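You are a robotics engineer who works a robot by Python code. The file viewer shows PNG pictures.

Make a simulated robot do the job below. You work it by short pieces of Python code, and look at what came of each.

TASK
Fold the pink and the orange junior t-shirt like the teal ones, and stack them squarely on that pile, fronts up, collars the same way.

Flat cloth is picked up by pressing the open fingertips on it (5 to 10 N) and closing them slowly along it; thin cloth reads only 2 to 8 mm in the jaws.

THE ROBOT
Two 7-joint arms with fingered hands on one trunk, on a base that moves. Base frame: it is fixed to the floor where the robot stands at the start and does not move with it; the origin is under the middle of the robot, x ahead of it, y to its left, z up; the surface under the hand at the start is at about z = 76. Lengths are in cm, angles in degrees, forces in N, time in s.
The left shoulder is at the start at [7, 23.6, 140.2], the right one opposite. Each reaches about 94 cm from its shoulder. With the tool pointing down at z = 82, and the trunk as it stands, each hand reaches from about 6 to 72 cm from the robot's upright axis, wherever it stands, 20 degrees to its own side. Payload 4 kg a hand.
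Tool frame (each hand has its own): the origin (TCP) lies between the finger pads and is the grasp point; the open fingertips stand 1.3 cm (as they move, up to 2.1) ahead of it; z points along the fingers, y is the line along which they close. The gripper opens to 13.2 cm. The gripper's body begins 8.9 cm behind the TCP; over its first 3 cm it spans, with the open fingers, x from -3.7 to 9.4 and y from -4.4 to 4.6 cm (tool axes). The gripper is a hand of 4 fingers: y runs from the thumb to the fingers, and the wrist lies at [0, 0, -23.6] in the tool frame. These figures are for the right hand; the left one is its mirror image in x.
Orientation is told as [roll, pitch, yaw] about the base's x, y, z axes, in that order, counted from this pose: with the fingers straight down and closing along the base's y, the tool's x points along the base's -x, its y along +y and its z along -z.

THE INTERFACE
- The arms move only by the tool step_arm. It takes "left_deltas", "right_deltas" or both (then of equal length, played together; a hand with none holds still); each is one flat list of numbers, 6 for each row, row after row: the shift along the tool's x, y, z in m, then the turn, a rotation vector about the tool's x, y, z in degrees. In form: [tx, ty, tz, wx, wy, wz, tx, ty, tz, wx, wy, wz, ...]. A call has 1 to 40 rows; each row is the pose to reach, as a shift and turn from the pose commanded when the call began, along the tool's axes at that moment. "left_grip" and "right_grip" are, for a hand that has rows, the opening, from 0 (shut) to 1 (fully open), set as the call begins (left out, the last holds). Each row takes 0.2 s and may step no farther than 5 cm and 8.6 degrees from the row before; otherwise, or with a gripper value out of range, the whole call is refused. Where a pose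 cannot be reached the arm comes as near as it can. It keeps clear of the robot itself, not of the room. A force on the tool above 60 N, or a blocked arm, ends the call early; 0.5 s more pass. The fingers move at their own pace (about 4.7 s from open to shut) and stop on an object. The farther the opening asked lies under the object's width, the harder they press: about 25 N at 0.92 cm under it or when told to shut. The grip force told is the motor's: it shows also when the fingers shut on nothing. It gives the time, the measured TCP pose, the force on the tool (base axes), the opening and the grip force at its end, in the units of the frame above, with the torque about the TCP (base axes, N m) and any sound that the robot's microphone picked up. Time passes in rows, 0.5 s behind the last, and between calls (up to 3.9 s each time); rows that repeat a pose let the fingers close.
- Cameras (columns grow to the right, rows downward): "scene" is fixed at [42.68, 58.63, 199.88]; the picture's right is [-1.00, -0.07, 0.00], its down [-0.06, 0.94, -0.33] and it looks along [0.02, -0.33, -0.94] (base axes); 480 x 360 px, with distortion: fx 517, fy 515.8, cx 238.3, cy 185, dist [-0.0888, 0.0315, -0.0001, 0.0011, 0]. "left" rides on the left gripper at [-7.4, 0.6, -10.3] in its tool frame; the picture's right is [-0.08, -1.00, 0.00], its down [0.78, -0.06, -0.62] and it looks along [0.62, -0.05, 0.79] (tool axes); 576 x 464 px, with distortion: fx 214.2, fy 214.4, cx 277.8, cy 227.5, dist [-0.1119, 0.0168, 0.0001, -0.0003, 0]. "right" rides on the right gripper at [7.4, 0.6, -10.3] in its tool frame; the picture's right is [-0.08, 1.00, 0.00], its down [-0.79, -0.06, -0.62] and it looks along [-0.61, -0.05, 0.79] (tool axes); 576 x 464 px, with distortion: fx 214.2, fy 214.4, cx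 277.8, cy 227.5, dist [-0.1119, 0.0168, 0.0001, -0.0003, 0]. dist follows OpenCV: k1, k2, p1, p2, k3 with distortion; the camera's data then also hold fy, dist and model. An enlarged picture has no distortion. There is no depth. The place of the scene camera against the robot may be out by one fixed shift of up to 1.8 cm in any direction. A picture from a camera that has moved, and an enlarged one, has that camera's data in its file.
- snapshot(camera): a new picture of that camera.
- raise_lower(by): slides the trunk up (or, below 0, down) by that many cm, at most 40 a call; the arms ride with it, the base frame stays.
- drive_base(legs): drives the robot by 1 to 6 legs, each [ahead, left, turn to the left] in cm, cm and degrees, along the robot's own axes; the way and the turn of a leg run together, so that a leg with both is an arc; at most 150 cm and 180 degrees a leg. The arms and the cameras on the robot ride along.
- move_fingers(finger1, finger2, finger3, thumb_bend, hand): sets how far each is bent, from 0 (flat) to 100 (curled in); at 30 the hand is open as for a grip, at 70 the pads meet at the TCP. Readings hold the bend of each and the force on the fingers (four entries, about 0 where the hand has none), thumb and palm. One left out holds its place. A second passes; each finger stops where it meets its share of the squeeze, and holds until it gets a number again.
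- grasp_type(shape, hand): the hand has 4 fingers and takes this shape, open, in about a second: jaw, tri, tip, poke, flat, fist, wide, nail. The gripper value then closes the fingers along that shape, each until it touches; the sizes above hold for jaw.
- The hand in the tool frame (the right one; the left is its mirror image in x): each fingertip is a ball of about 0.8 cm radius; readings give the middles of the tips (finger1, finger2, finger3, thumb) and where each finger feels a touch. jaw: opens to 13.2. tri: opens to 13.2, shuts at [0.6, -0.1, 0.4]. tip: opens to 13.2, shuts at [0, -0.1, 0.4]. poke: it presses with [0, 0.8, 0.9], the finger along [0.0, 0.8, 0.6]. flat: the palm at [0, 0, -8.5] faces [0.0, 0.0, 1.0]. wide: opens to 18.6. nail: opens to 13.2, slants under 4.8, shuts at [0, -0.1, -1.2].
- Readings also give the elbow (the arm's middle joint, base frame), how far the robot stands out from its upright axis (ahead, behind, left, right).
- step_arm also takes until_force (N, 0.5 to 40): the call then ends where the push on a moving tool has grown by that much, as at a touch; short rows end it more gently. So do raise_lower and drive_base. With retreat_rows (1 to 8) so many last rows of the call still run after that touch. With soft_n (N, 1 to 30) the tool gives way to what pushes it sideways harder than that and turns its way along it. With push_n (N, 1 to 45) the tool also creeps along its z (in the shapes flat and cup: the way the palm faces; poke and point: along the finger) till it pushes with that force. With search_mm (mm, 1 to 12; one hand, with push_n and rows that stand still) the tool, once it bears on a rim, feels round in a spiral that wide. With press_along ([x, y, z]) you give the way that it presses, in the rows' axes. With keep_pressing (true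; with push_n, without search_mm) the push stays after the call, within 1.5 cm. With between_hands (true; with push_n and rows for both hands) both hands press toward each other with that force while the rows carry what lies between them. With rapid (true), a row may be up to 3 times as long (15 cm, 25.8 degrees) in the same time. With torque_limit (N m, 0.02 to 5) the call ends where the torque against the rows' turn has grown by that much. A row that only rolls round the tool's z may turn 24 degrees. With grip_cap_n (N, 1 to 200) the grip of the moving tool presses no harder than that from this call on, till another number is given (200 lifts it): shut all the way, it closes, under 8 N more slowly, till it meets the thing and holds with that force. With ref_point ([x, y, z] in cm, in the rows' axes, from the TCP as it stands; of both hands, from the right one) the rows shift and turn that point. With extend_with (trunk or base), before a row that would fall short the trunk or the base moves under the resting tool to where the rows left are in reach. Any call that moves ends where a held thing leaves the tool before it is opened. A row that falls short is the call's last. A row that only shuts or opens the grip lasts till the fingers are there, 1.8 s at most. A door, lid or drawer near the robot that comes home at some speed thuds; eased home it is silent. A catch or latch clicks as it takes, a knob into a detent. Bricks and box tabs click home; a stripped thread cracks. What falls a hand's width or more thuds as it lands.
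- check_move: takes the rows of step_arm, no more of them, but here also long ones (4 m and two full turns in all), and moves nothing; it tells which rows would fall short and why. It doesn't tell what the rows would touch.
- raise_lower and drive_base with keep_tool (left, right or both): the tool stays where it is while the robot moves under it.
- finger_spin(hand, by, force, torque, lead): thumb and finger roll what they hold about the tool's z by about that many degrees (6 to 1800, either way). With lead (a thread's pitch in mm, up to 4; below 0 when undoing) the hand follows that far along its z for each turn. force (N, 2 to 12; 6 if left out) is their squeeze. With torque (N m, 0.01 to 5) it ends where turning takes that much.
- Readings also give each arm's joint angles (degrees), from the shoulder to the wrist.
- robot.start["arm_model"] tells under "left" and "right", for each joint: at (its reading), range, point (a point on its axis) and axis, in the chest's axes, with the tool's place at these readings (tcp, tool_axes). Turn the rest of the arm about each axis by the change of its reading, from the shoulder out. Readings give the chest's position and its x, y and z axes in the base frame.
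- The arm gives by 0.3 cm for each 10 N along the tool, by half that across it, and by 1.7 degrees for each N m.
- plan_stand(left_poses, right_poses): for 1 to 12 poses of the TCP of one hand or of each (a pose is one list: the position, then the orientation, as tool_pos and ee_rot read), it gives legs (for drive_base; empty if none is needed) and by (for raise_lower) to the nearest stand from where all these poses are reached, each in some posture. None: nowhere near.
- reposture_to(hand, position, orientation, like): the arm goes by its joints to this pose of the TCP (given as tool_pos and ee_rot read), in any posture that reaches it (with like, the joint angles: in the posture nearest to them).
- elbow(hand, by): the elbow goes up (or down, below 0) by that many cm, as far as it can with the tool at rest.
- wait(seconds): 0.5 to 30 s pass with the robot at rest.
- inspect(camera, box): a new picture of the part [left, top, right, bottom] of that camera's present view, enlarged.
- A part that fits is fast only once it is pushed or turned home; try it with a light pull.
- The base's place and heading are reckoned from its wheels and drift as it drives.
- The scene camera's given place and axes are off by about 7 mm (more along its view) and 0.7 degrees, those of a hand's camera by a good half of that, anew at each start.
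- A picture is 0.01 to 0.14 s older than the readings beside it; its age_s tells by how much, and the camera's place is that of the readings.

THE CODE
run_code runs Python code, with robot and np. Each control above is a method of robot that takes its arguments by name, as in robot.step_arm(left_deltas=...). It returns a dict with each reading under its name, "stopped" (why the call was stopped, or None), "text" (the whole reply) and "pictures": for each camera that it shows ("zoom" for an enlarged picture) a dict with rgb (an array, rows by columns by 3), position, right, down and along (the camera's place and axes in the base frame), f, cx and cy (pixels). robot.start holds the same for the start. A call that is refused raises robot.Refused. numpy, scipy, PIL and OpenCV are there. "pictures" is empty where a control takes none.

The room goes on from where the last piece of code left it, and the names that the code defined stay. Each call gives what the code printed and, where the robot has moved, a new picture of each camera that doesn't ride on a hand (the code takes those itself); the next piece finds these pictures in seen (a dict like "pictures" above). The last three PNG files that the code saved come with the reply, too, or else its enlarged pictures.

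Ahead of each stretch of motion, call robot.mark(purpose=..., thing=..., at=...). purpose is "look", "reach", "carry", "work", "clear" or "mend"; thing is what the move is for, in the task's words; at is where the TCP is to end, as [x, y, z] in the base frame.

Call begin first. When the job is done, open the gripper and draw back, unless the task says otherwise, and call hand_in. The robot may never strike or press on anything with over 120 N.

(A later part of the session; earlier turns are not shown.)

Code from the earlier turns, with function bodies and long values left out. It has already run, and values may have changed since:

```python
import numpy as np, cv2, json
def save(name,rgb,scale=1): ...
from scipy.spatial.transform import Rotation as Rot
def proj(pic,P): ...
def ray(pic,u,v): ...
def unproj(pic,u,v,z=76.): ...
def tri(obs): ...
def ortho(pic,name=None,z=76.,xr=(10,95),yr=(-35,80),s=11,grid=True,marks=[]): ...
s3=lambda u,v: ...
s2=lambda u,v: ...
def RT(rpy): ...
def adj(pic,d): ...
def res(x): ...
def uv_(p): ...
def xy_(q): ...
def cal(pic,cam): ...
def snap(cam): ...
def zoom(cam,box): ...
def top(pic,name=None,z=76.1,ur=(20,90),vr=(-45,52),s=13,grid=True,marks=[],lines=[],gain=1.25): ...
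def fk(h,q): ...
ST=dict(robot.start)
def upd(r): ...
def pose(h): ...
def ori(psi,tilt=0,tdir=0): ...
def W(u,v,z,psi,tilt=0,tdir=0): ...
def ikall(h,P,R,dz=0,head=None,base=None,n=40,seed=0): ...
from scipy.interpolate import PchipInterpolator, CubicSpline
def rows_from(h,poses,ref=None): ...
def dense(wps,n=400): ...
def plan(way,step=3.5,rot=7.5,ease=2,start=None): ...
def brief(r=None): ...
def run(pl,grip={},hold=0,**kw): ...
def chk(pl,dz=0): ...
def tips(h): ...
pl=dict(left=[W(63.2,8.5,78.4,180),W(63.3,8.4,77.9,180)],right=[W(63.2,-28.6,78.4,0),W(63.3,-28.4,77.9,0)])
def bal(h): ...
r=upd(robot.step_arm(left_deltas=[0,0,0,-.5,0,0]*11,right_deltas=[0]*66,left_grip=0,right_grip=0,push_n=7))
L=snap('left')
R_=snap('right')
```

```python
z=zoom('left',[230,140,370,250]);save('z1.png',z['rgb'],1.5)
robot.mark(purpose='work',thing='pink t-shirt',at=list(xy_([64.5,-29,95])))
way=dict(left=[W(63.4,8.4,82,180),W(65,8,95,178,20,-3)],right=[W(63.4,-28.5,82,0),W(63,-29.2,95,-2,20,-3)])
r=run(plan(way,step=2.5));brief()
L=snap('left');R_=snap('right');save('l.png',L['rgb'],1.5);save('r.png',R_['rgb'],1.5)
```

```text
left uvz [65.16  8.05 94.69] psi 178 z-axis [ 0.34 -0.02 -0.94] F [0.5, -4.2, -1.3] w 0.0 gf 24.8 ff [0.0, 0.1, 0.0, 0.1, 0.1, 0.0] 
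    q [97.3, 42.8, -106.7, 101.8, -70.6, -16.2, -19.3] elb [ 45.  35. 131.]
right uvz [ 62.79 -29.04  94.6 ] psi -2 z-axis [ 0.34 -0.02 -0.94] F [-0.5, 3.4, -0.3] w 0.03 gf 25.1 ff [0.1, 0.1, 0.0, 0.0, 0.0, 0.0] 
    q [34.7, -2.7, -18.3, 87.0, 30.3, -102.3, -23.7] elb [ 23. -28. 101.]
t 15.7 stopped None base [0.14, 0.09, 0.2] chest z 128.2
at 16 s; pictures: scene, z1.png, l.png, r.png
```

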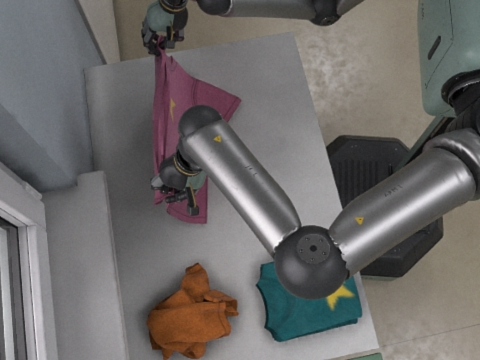

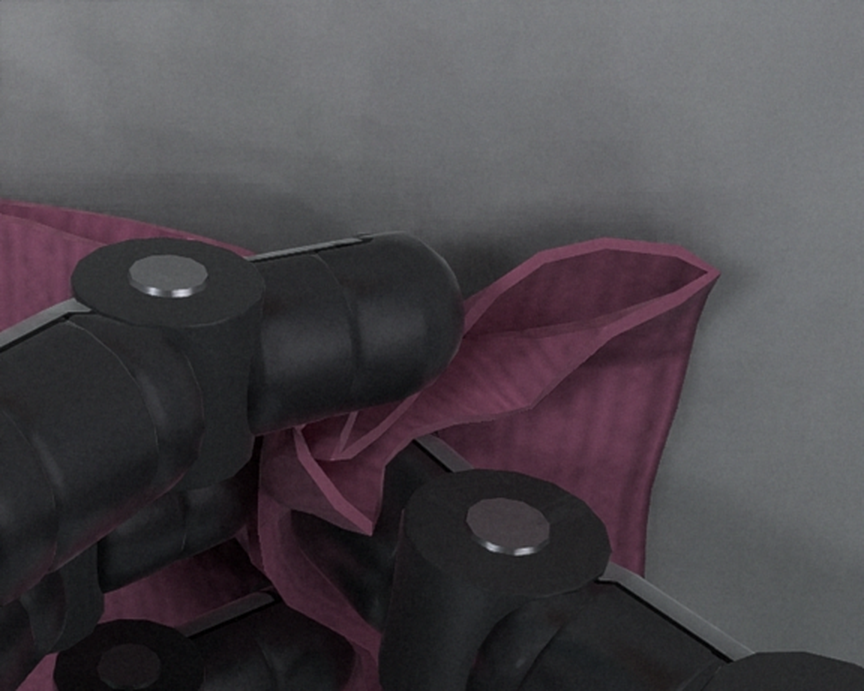

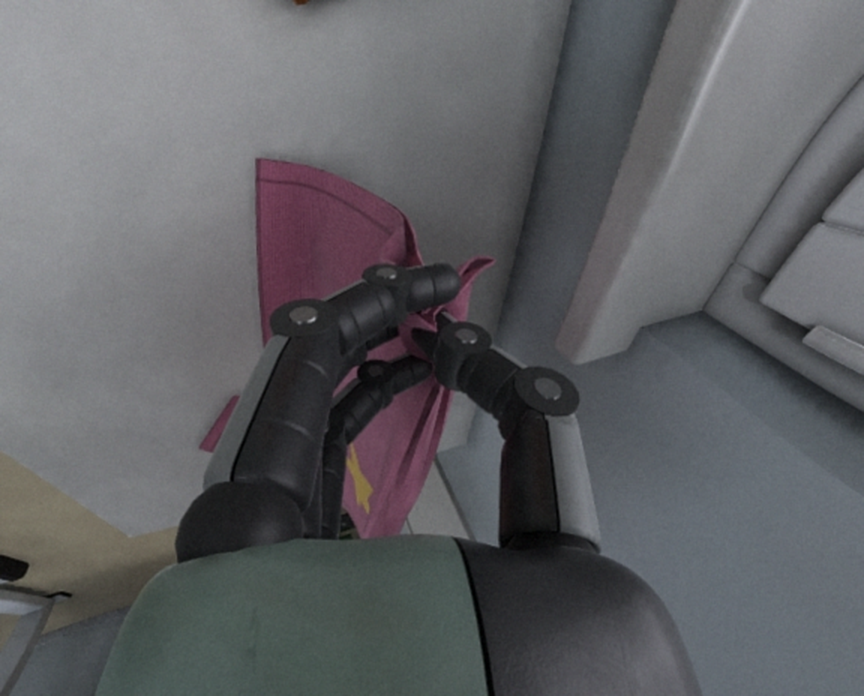

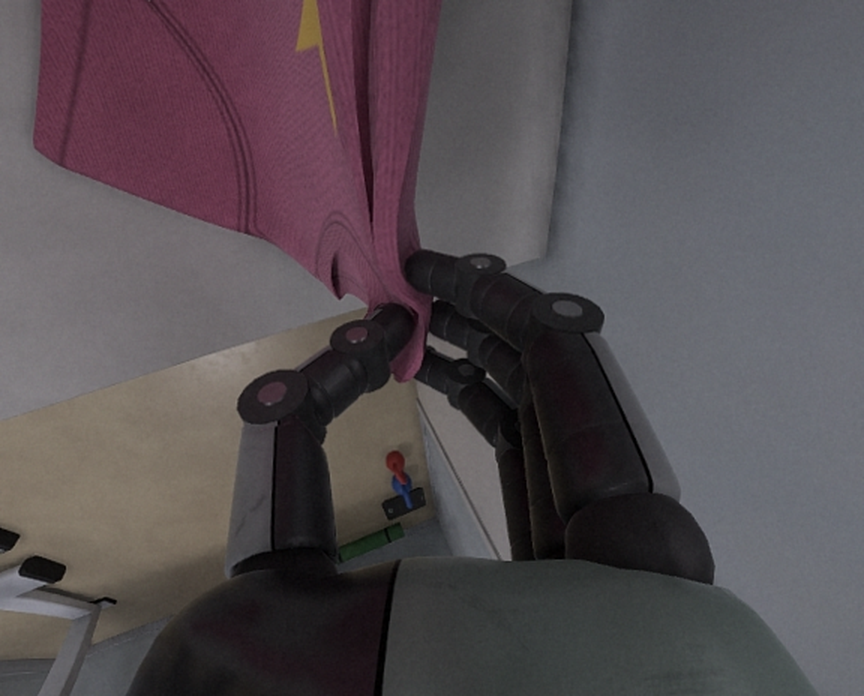

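```python
def pair(mu,mv,z,th,tilt,d,psL=180,psR=0,dz=0):
    """two hands on a line square to table direction th; fingers lean by tilt toward th"""
    t=np.radians(th);av=np.array([-np.sin(t),np.cos(t)]);m=np.array([mu,mv])
    return dict(left=W(*(m+av*d/2),z+dz/2,th+psL,tilt,th),right=W(*(m-av*d/2),z-dz/2,th+psR,tilt,th))
def pairway(keys,sub=6,**kw):
    K=np.array(keys,float);f=PchipInterpolator(np.arange(len(K)),K);way=dict(left=[],right=[])
    for t in np.linspace(0,len(K)-1,(len(K)-1)*sub+1)[1:]:
        p=pair(*f(t),**kw)
        for h in way: way[h].append(p[h])
    return way
def cur_pair():
    l,r=uv_(pose('left')[0]),uv_(pose('right')[0]);m=(l+r)/2;d=l-r;zz=uv_(pose('left')[1][:,2])
    th=np.degrees(np.arctan2(-d[0],d[1]))
    return [m[0],m[1],m[2],th,np.degrees(np.arctan2(zz[0]*np.cos(np.radians(th))+zz[1]*np.sin(np.radians(th)),-zz[2])),np.hypot(*d[:2])]
k0=cur_pair();print(np.array(k0))
pl=plan(pairway([k0,[66,-13,105,-9,36,36.9],[68,-15.7,112.5,-16,45,36.9]]),step=2.5)
robot.mark(purpose='work',thing='pink t-shirt',at=list(pl['right'][-1][0]))
chk(pl)
r=run(pl);brief()
L=snap('left');R_=snap('right');save('l.png',L['rgb'],1.5);save('r.png',R_['rgb'],1.5)
z=zoom('scene',[60,0,300,220]);save('z1.png',z['rgb'],2)
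```

```text
[ 63.98 -10.5   94.64  -3.66  20.1   37.17]
every row is in reach
left fingertips at the last pose, as now bent (base frame): [[70.6, 23.3, 113.0], [69.7, 21.0, 111.1], [70.4, 18.7, 112.3], [70.7, 21.0, 112.7]]
right fingertips at the last pose, as now bent (base frame): [[70.0, -13.8, 112.3], [70.5, -16.1, 112.6], [69.7, -18.4, 112.1], [68.8, -16.1, 111.3]]
left uvz [ 73.08   2.06 112.45] psi 164 z-axis [ 0.68 -0.19 -0.71] F [-0.3, -4.5, -2.6] w 0.0 gf 24.8 ff [0.1, 0.0, 0.0, 0.1, 0.0, 0.0] 
    q [109.1, 44.1, -101.6, 104.8, -64.3, -24.9, -34.2] elb [ 43.  35. 137.]
right uvz [ 62.92 -33.48 112.4 ] psi -16 z-axis [ 0.68 -0.19 -0.71] F [0.3, 2.9, -0.3] w 0.0 gf 24.8 ff [0.1, 0.1, 0.2, 0.0, 0.0, 0.0] 
    q [41.9, 11.4, -29.0, 107.9, 40.0, -102.3, -8.5] elb [ 23. -36. 105.]
t 18.8 stopped None base [0.14, 0.09, 0.2] chest z 128.19
at 19 s; pictures: scene, l.png, r.png, z1.png
```

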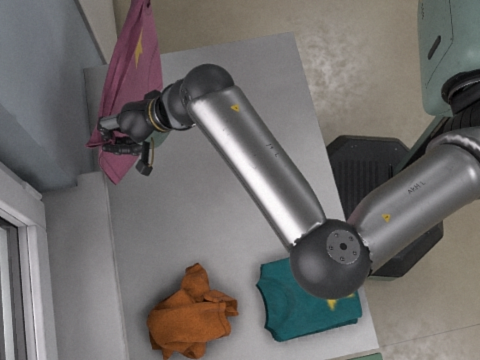

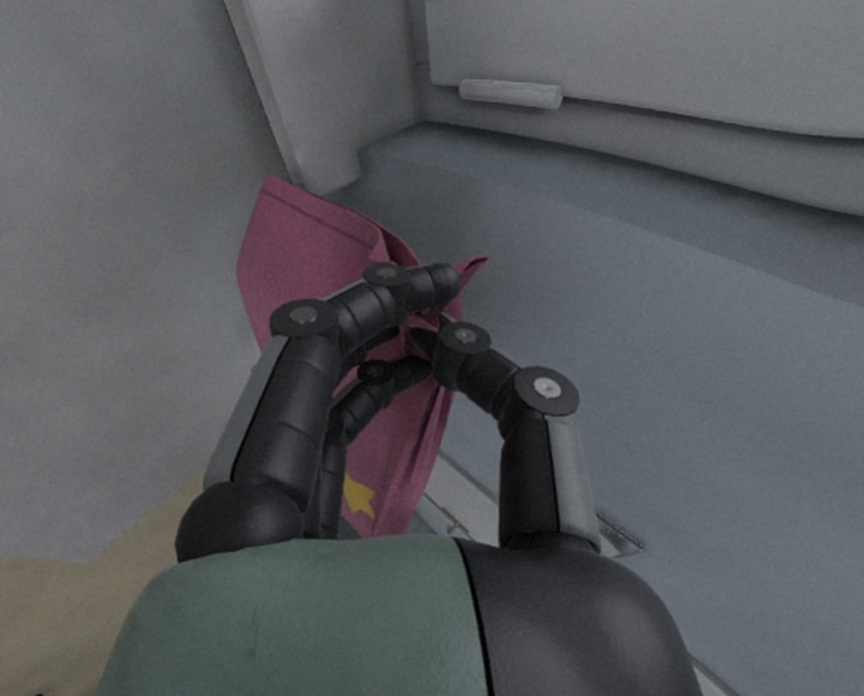

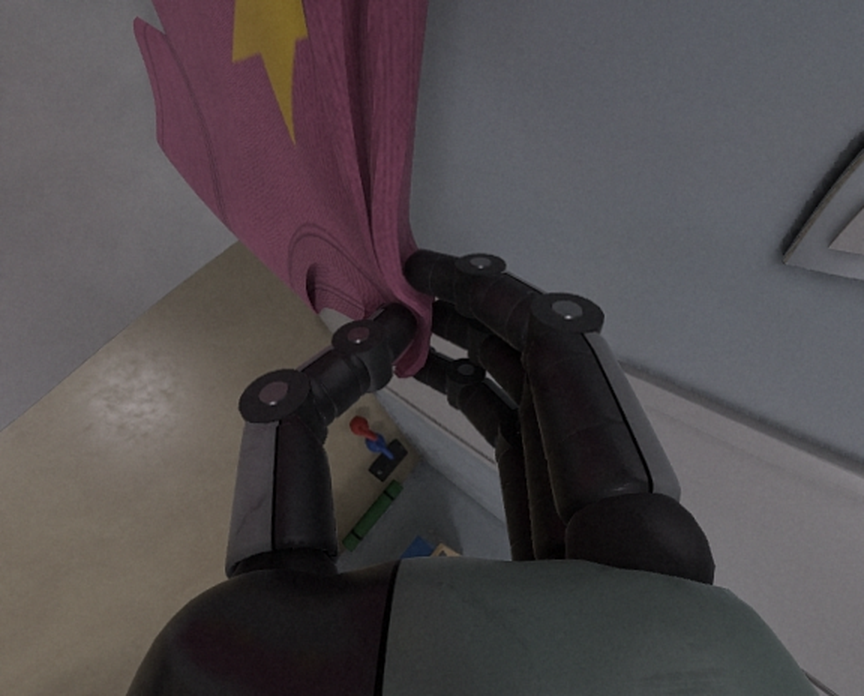

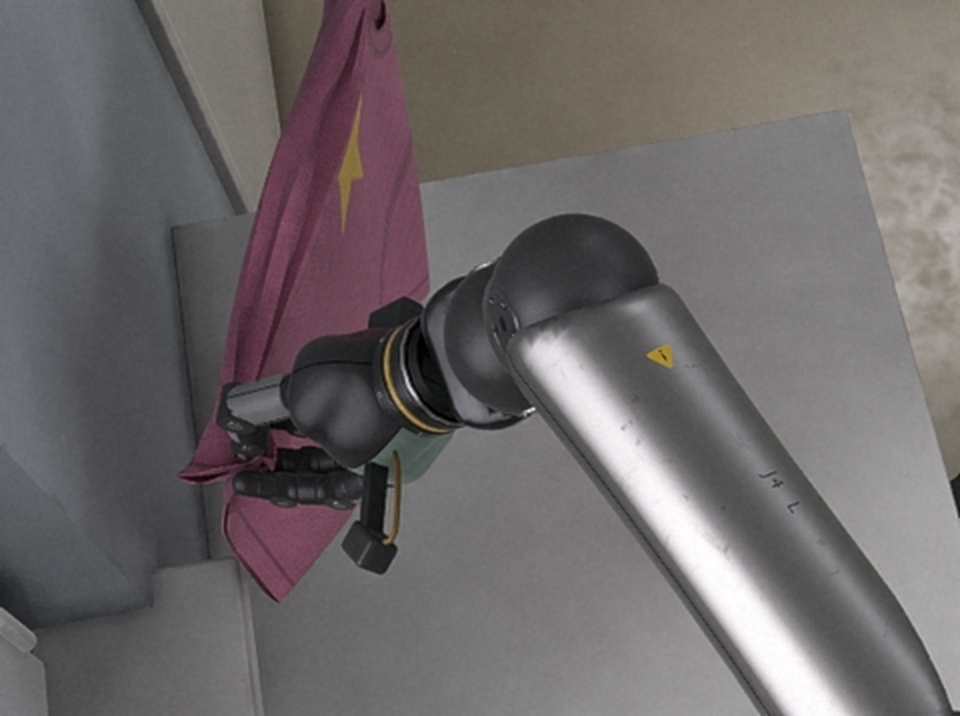

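```python
k0=cur_pair()
pl=plan(pairway([k0,[66.7,-15,109.5,-19,45,36.9],[62.4,-12.4,103.3,-28,45,36.9],[51.2,-5.9,91,-30,39,36.9],[39.9,0.6,79,-30,32,36.9]]),step=2.2)
robot.mark(purpose='work',thing='pink t-shirt',at=list(pl['right'][-1][0]))
c_=chk(pl);print(len(pl['left']))
if 'every row is in reach' in c_['text']:
    r=run(pl);brief()
L=snap('left');R_=snap('right');save('l.png',L['rgb'],1.5);save('r.png',R_['rgb'],1.5)
S=zoom('scene',[80,30,340,290]);top(S,'s.png');
```

```text
every row is in reach
left fingertips at the last pose, as now bent (base frame): [[44.3, 30.7, 79.4], [42.5, 28.8, 77.7], [42.8, 26.3, 78.8], [43.8, 28.4, 79.1]]
right fingertips at the last pose, as now bent (base frame): [[34.7, -4.9, 78.7], [34.7, -7.3, 78.8], [33.2, -9.3, 78.6], [32.9, -6.8, 78.1]]
25
left uvz [48.94 16.41 78.9 ] psi 150 z-axis [ 0.45 -0.27 -0.85] F [-1.2, -3.5, -1.8] w 0.0 gf 25.0 ff [0.1, 0.0, 0.0, 0.1, 0.0, 0.0] 
    q [70.5, 73.4, -122.4, 124.5, -8.8, -39.1, -87.1] elb [ 32.  49. 122.]
right uvz [ 30.72 -15.49  79.01] psi -30 z-axis [ 0.45 -0.27 -0.85] F [0.6, 2.2, -0.2] w 0.0 gf 24.8 ff [0.0, 0.0, 0.1, 0.0, 0.1, 0.1] 
    q [43.2, 29.9, -110.5, 125.1, 19.9, -101.7, 100.4] elb [ 17. -44. 104.]
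t 25.0 stopped None base [0.14, 0.09, 0.2] chest z 128.1
at 25 s; pictures: scene, l.png, r.png, s.png
```

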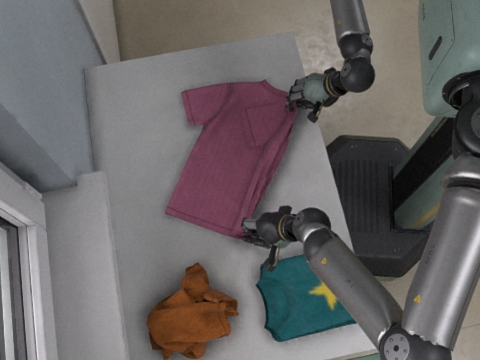

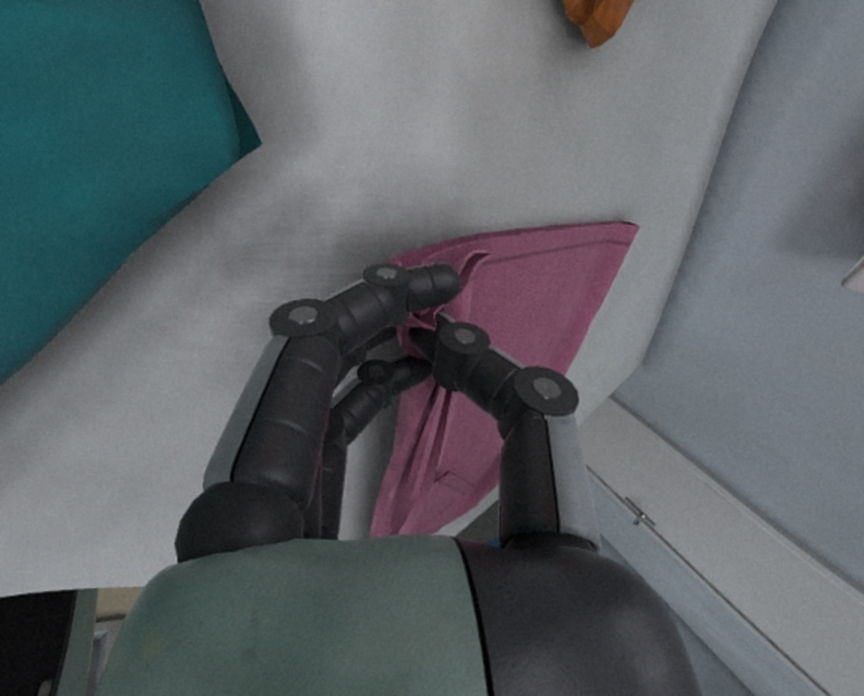

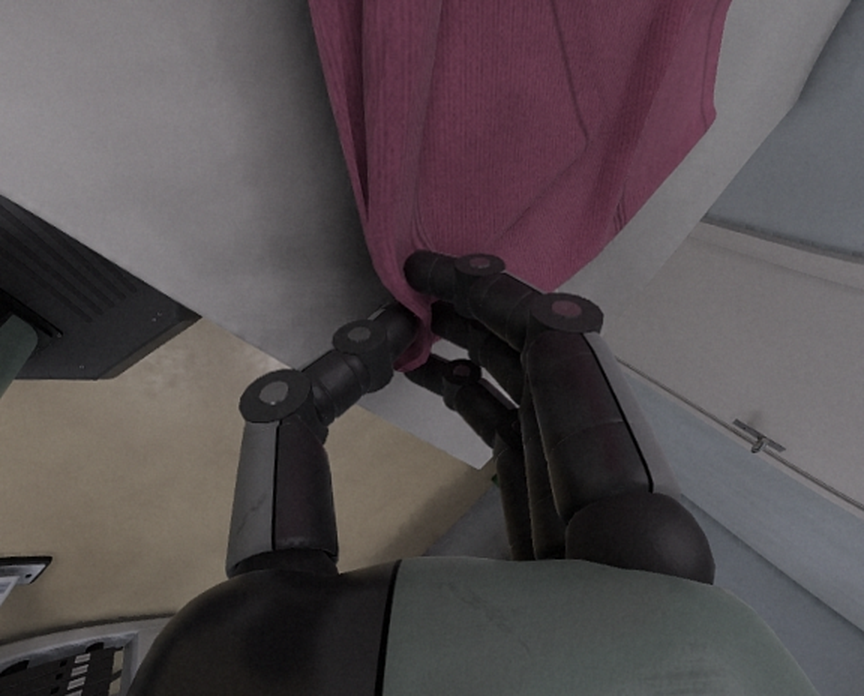

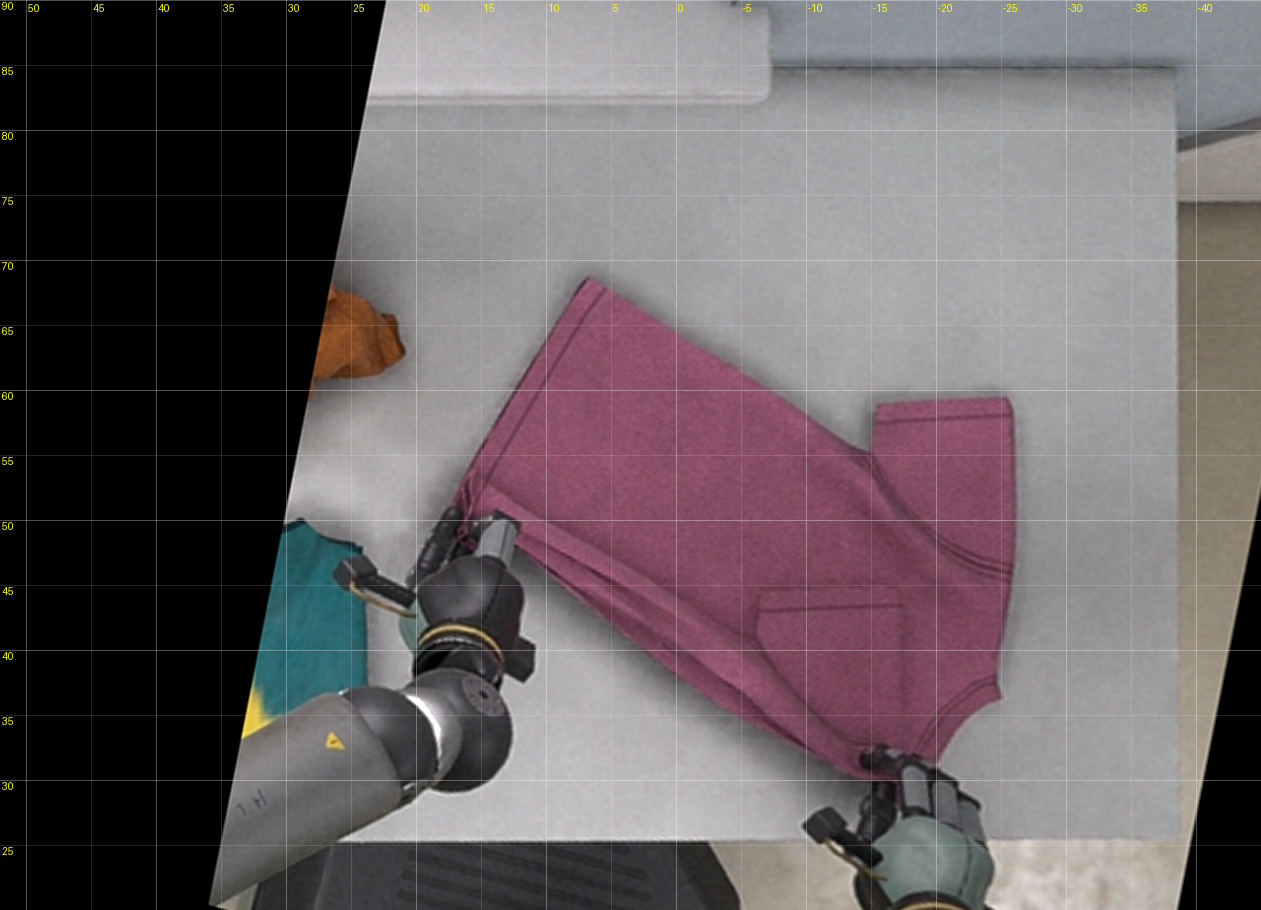

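```python
k0=cur_pair()
pl=plan(pairway([k0,[38.2,1.6,81,-30,30,36.9],[38.5,1.4,88,-30,15,36.9]]),step=2.2)
pl={h:[pose(h)]*5+p for h,p in pl.items()}
robot.mark(purpose='clear',thing='pink t-shirt',at=list(pl['right'][-1][0]))
r=run(pl,grip=dict(left=.25,right=.25));brief()
L=snap('left');R_=snap('right');save('l.png',L['rgb'],1.5);save('r.png',R_['rgb'],1.5)
S=zoom('scene',[140,70,330,260]);top(S,'s.png',ur=(22,75),vr=(-32,25),s=20);
```

```text
left uvz [47.71 17.41 88.01] psi 150 z-axis [ 0.23 -0.13 -0.97] F [-0.4, -0.8, -1.0] w 3.38 gf 0.1 ff [0.0, 0.0, 0.0, 0.0, 0.0, 0.0] 
    q [89.6, 70.5, -111.4, 131.4, -61.6, -24.7, -50.2] elb [ 35.  48. 127.]
right uvz [ 29.25 -14.65  87.34] psi -30 z-axis [ 0.25 -0.14 -0.96] F [-0.2, 0.1, -0.3] w 3.3 gf 0.0 ff [0.0, 0.1, 0.0, 0.0, 0.0, 0.0] 
    q [10.2, 26.1, -63.0, 137.0, 11.0, -114.9, 70.0] elb [  4. -39.  96.]
t 29.6 stopped None base [0.14, 0.09, 0.2] chest z 128.15
at 30 s; pictures: scene, l.png, r.png, s.png
```

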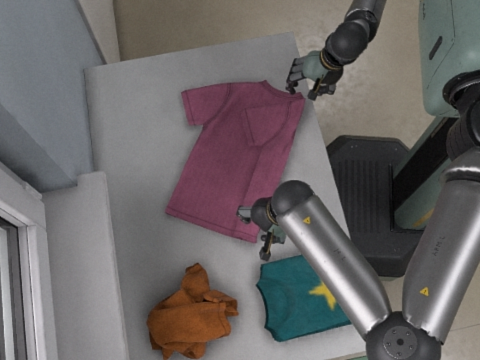

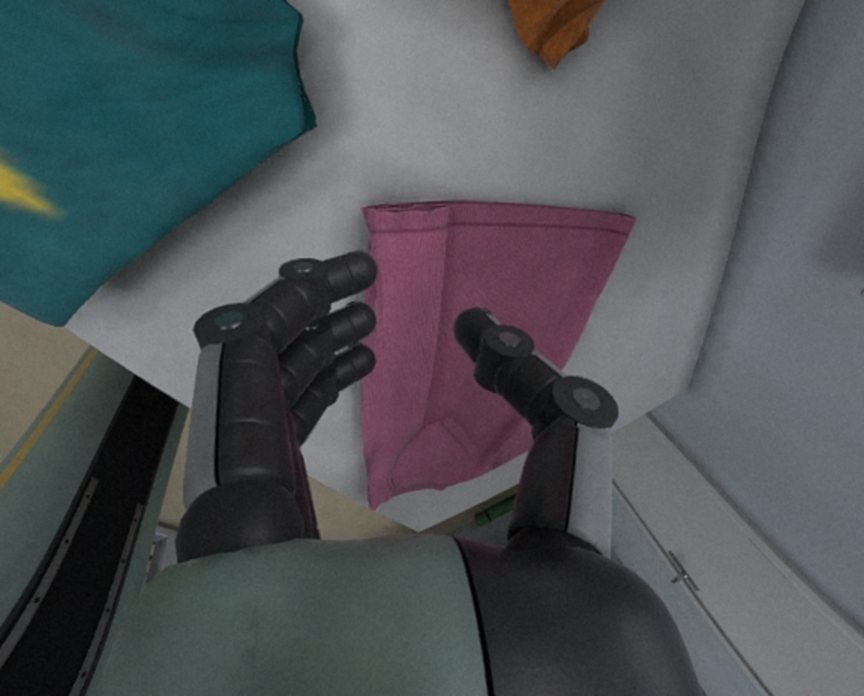

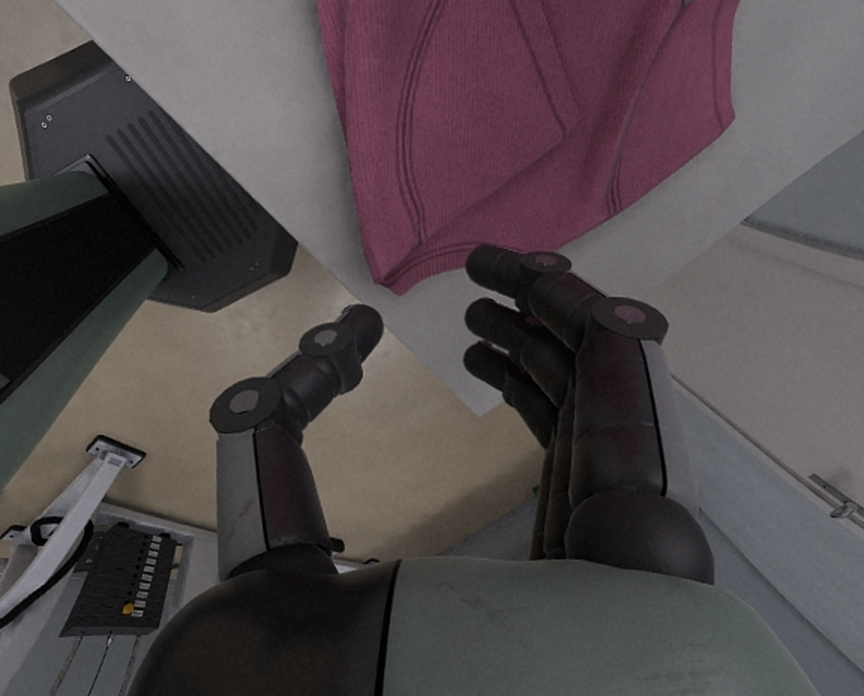

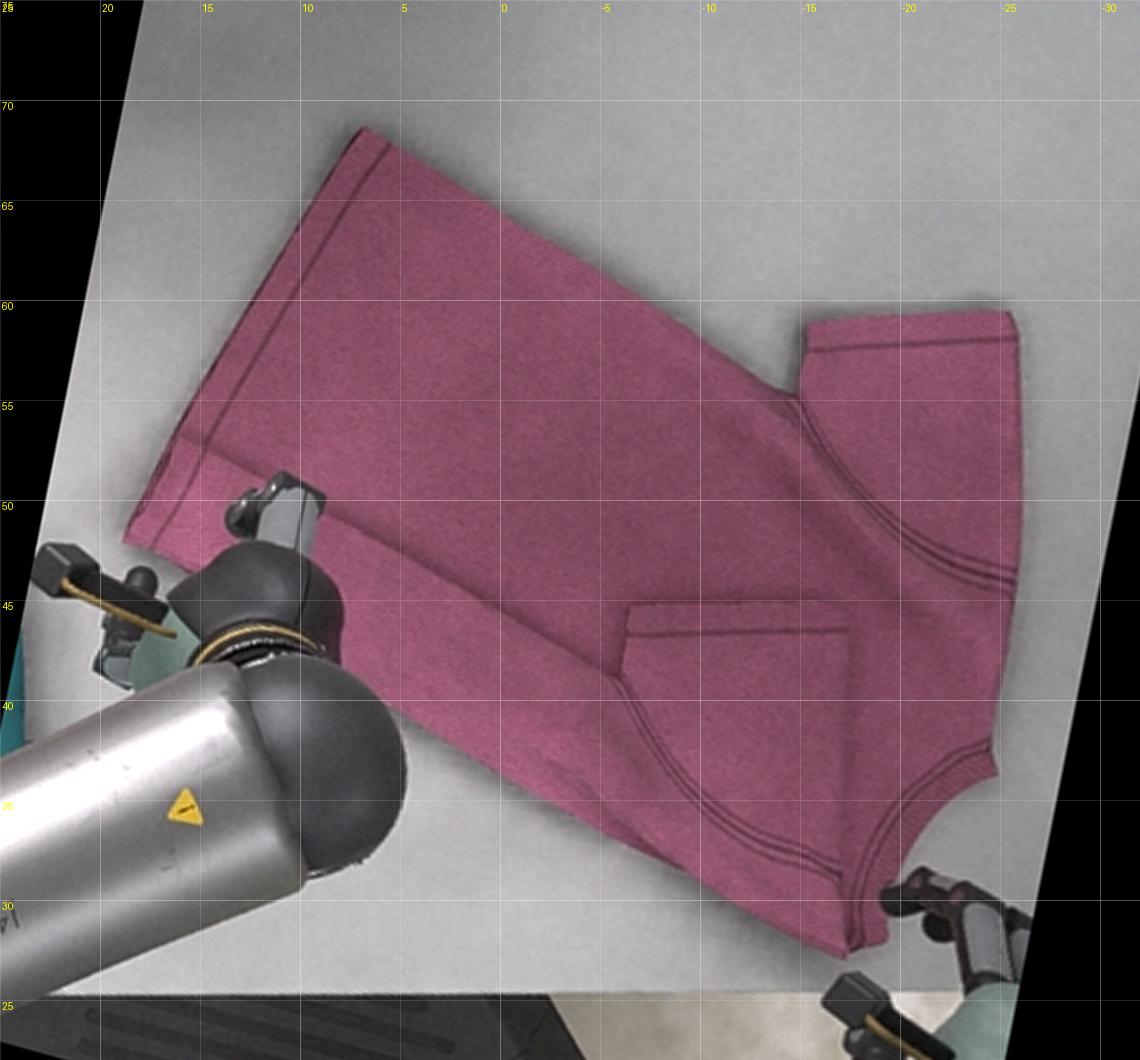

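```python
z=zoom('left',[230,110,330,190]);save('z1.png',z['rgb'],1.7)
z=zoom('right',[200,90,340,205]);save('z2.png',np.clip(z['rgb']*1.5,0,255).astype(np.uint8),1.7)
z=zoom('scene',[235,85,320,175]);save('z3.png',np.clip(z['rgb']*1.3,0,255).astype(np.uint8),2.5)
```

```text
at 30 s; pictures: z1.png, z2.png, z3.png
```

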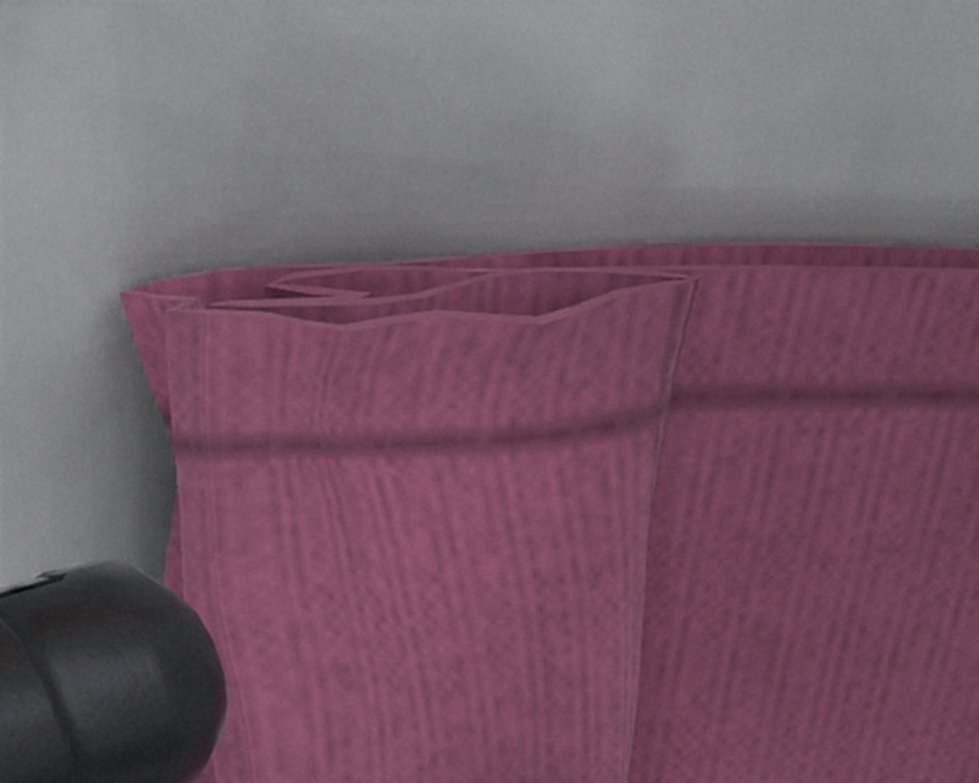

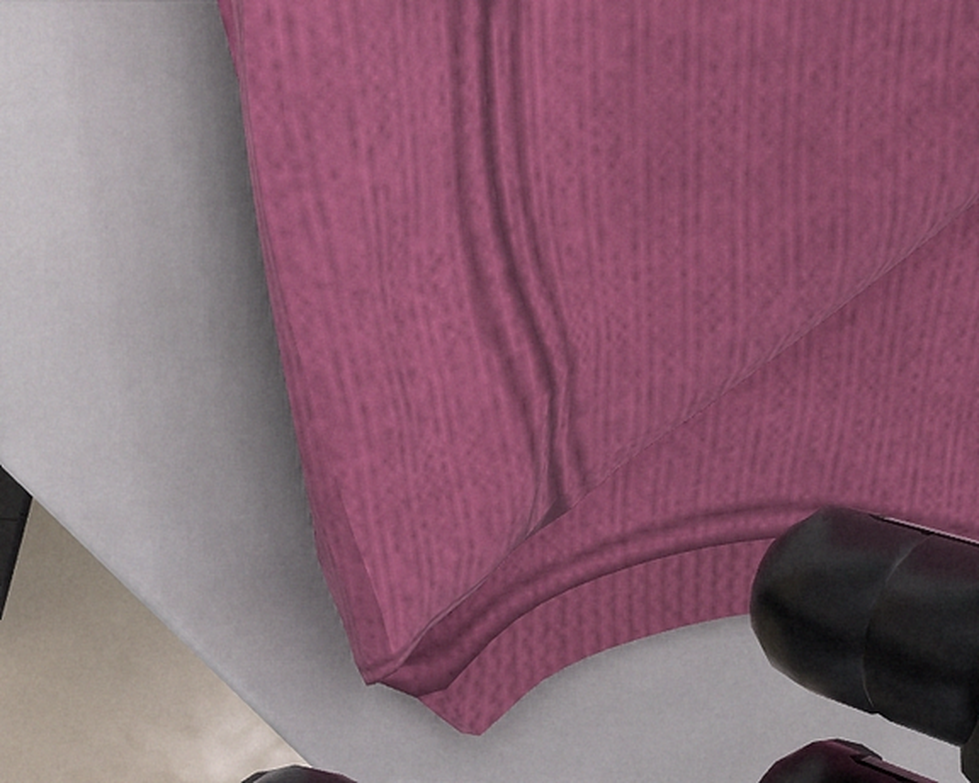

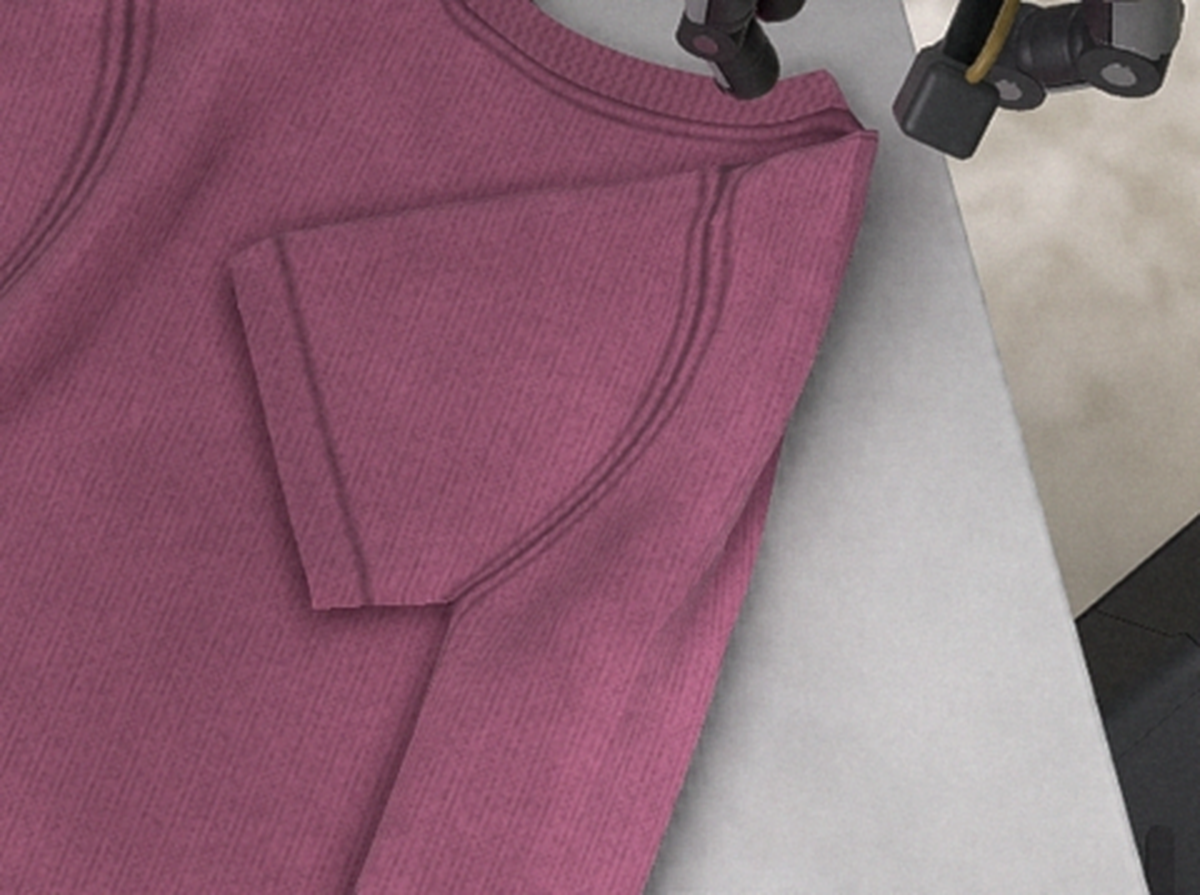

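```python
def lean(w,al): return (w[0],w[1]@Rot.from_euler('x',al,degrees=True).as_matrix())
def NA(nn,aa,th): t=np.radians(th); return np.array([nn*np.cos(t)-aa*np.sin(t),nn*np.sin(t)+aa*np.cos(t)])
def toNA(p,th): t=np.radians(th); return np.array([p[0]*np.cos(t)+p[1]*np.sin(t),-p[0]*np.sin(t)+p[1]*np.cos(t)])
th=-32
gL=np.array([65.2,6.5]);gR=NA(59.6,11.8,th);print(gR,toNA(gL,th))
way=dict(left=[W(60,9.8,85,th+180),lean(W(*gL,78.8,th+180),-2.3)],right=[W(49,-19.5,85.5,th),lean(W(*gR,78.8,th),.5)])
robot.mark(purpose='reach',thing='pink t-shirt',at=list(way['right'][-1][0]))
pl=plan(way);c_=chk(pl)
if 'every row is in reach' in c_['text']: r=run(pl,grip=dict(left=.24,right=.25));brief()
L=snap('left');R_=snap('right')
top(L,'l.png',ur=(53,76),vr=(-5,20),s=30,marks=tips('left'))
top(R_,'r.png',ur=(45,68),vr=(-32,-8),s=30,marks=tips('right'),gain=1.8);
```

```text
[ 56.8  -21.58] [51.85 40.06]
right hand would fall short: row 2, 3, 4, 5, 6, 7 (row 2: joint 6 at its end (1 is at the shoulder); short by 0.7 cm and 1.0 degrees; another posture of the arm reaches the last pose; with extend_with the robot looks for a place from which the rows are in reach)
left fingertips at the last pose, as now bent (base frame): [[59.7, 26.1, 78.4], [59.0, 23.9, 78.4], [58.4, 21.7, 78.4], [63.8, 22.5, 78.4]]
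right fingertips at the last pose, as now bent (base frame): [[63.5, -4.7, 78.3], [62.7, -6.9, 78.3], [62.0, -9.1, 78.3], [57.9, -5.4, 78.4]]
at 30 s; pictures: scene, l.png, r.png
```

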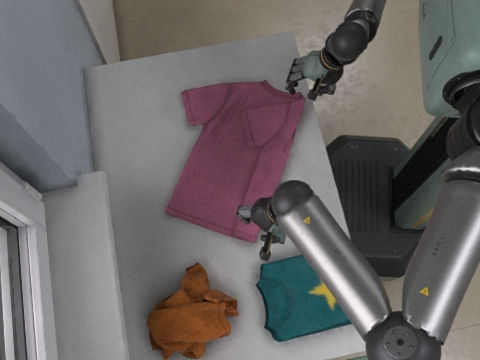

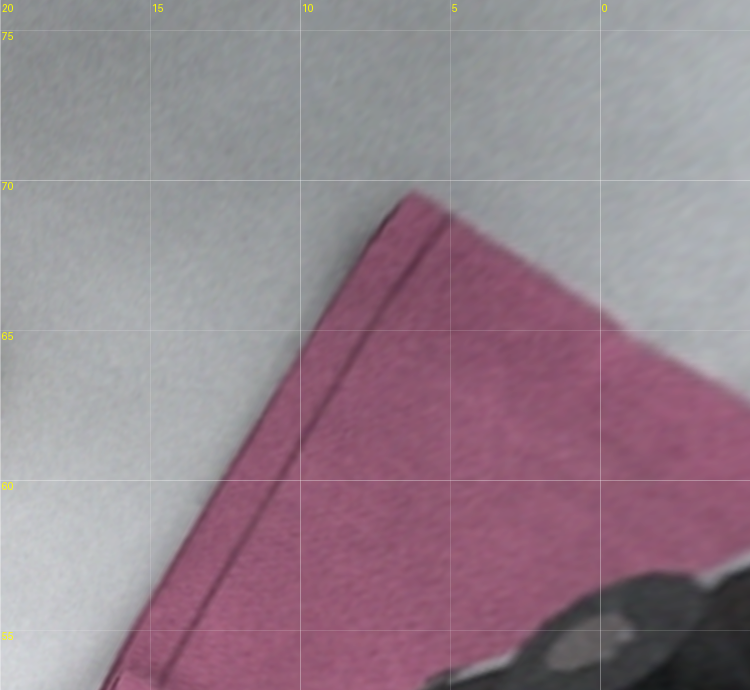

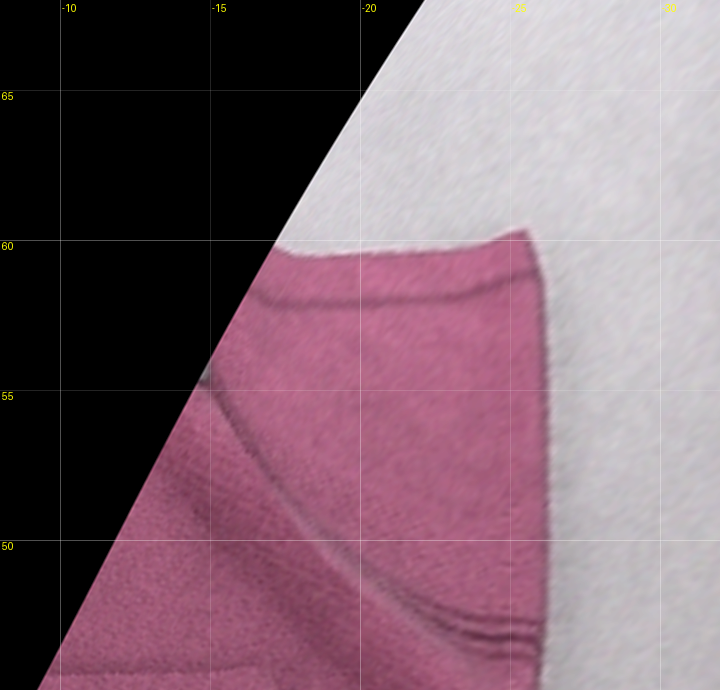

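```python
def go(way,grip={},step=3.5,hold=0,pre=0,force=False,**kw):
    pl=plan(way,step=step) 
    if pre: pl={h:[pose(h)]*pre+p for h,p in pl.items()}
    a={h+'_deltas':rows_from(h,p) for h,p in pl.items()}
    n=len(next(iter(pl.values())))
    if n+hold>40: print('too many rows',n);return None
    c_=robot.check_move(**a)
    if 'every row is in reach' not in c_['text']:
        print('\n'.join(l for l in c_['text'].split('\n') if 'fingertips' not in l))
        if not force: print('NOT MOVED');return None
    r=run(pl,grip=grip,hold=hold,**kw);brief();return r
gL=np.array([65.4,6.4])
way=dict(left=[W(60,9.8,85,th+180),lean(W(*gL,78.8,th+180),-2.3)],right=[W(48,-19.3,84,th,14,th),lean(W(*gR,78.8,th),.5)])
r=go(way,grip=dict(left=.24,right=.25))
L=snap('left');R_=snap('right')
top(L,'l.png',ur=(53,76),vr=(-5,20),s=30,marks=tips('left'))
top(R_,'r.png',ur=(45,68),vr=(-32,-8),s=30,marks=tips('right'),gain=1.8);
```

```text
left uvz [65.46  6.41 78.83] psi 148 z-axis [-0.03  0.02 -1.  ] F [-0.4, 0.1, 0.1] w 3.38 gf 0.1 ff [0.0, 0.1, 0.1, 0.0, 0.0, 0.0] 
    q [82.5, 23.7, -113.0, 60.9, -65.6, 7.0, -67.2] elb [ 47.  23. 122.]
right uvz [ 56.8  -21.59  78.8 ] psi -32 z-axis [-0.01 -0.   -1.  ] F [-0.4, 0.1, -0.1] w 3.3 gf 0.0 ff [0.1, 0.1, 0.0, 0.1, 0.0, 0.0] 
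    q [29.2, -8.4, -19.2, 69.7, 12.5, -100.4, 25.4] elb [ 21. -24. 100.]
t 32.3 stopped None base [0.14, 0.09, 0.2] chest z 127.99
at 32 s; pictures: scene, l.png, r.png
```

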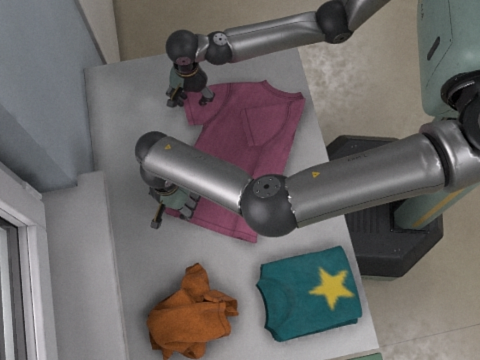

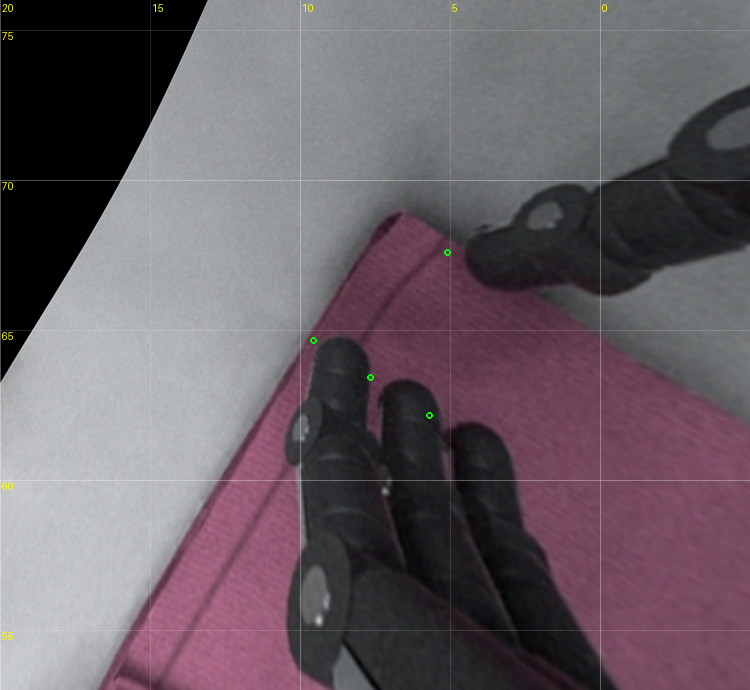

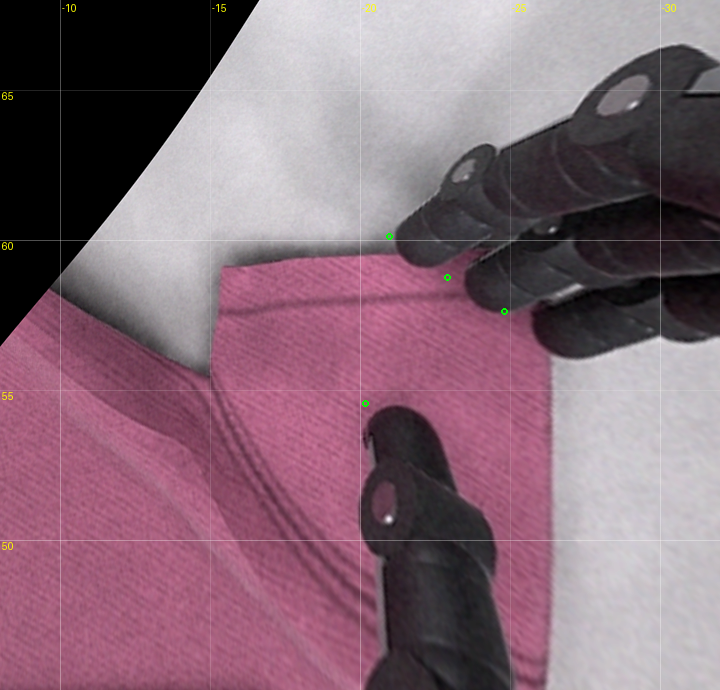

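```python
def press(hs,shift={},dz=-1.0,N=7,hold=4):
    pl={}
    for h in hs:
        P,R=pose(h);d=xy_(list(shift.get(h,[0,0]))+[0])
        pl[h]=[(P+d*.7+[0,0,dz*.6],R),(P+d+[0,0,dz],R)]
    r=run(pl,hold=hold,push_n=N)
    for h in hs: print(h,'z',ST[h+'_tool_pos'][2],'F',ST[h+'_contact_force'],'centre of press',bal(h))
    return r
def shut(hs,n=9,N=7,al={}):
    a={}
    for h in hs: a[h+'_deltas']=[0,0,0,al.get(h,0),0,0]*n; a[h+'_grip']=0
    r=upd(robot.step_arm(**a,push_n=N));brief();return r
press(['left','right'],shift=dict(left=[-.1,-.2]))
al={h:float(np.clip(-.3*bal(h)[1],-1.2,1.2)) for h in('left','right')};print(al)
shut(['left','right'],al=al)
z=zoom('left',[210,140,370,270]);save('z1.png',np.clip(z['rgb']*1.3,0,255).astype(np.uint8),1.5)
z=zoom('right',[190,130,370,275]);save('z2.png',np.clip(z['rgb']*1.6,0,255).astype(np.uint8),1.5)
S=zoom('scene',[140,70,330,260]);top(S,'s.png',ur=(22,75),vr=(-32,25),s=20);
```

```text
left z 77.29 F [-2.1, 0.0, 7.5] centre of press [-0.42  0.44]
right z 77.28 F [-0.2, 0.0, 8.0] centre of press [-1.37  1.5 ]
{'left': -0.1332835639471989, 'right': -0.449710543138987}
left uvz [65.42  6.14 77.3 ] psi 148 z-axis [-0.03  0.02 -1.  ] F [1.0, -0.4, 9.4] w 0.47 gf 24.9 ff [0.0, 0.1, 0.1, 0.0, 0.1, 0.0] 
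    q [80.7, 21.7, -113.6, 57.3, -64.5, 7.5, -68.1] elb [ 47.  22. 121.]
right uvz [ 56.82 -21.59  77.36] psi -32 z-axis [-0. -0. -1.] F [-1.4, 0.6, 7.1] w 0.0 gf 24.5 ff [0.0, 0.1, 0.0, 0.1, 0.1, 0.0] 
    q [29.1, -8.8, -18.8, 67.2, 12.3, -97.7, 25.3] elb [ 21. -23. 100.]
t 36.3 stopped None base [0.14, 0.09, 0.2] chest z 127.98
at 37 s; pictures: scene, z1.png, z2.png, s.png
```

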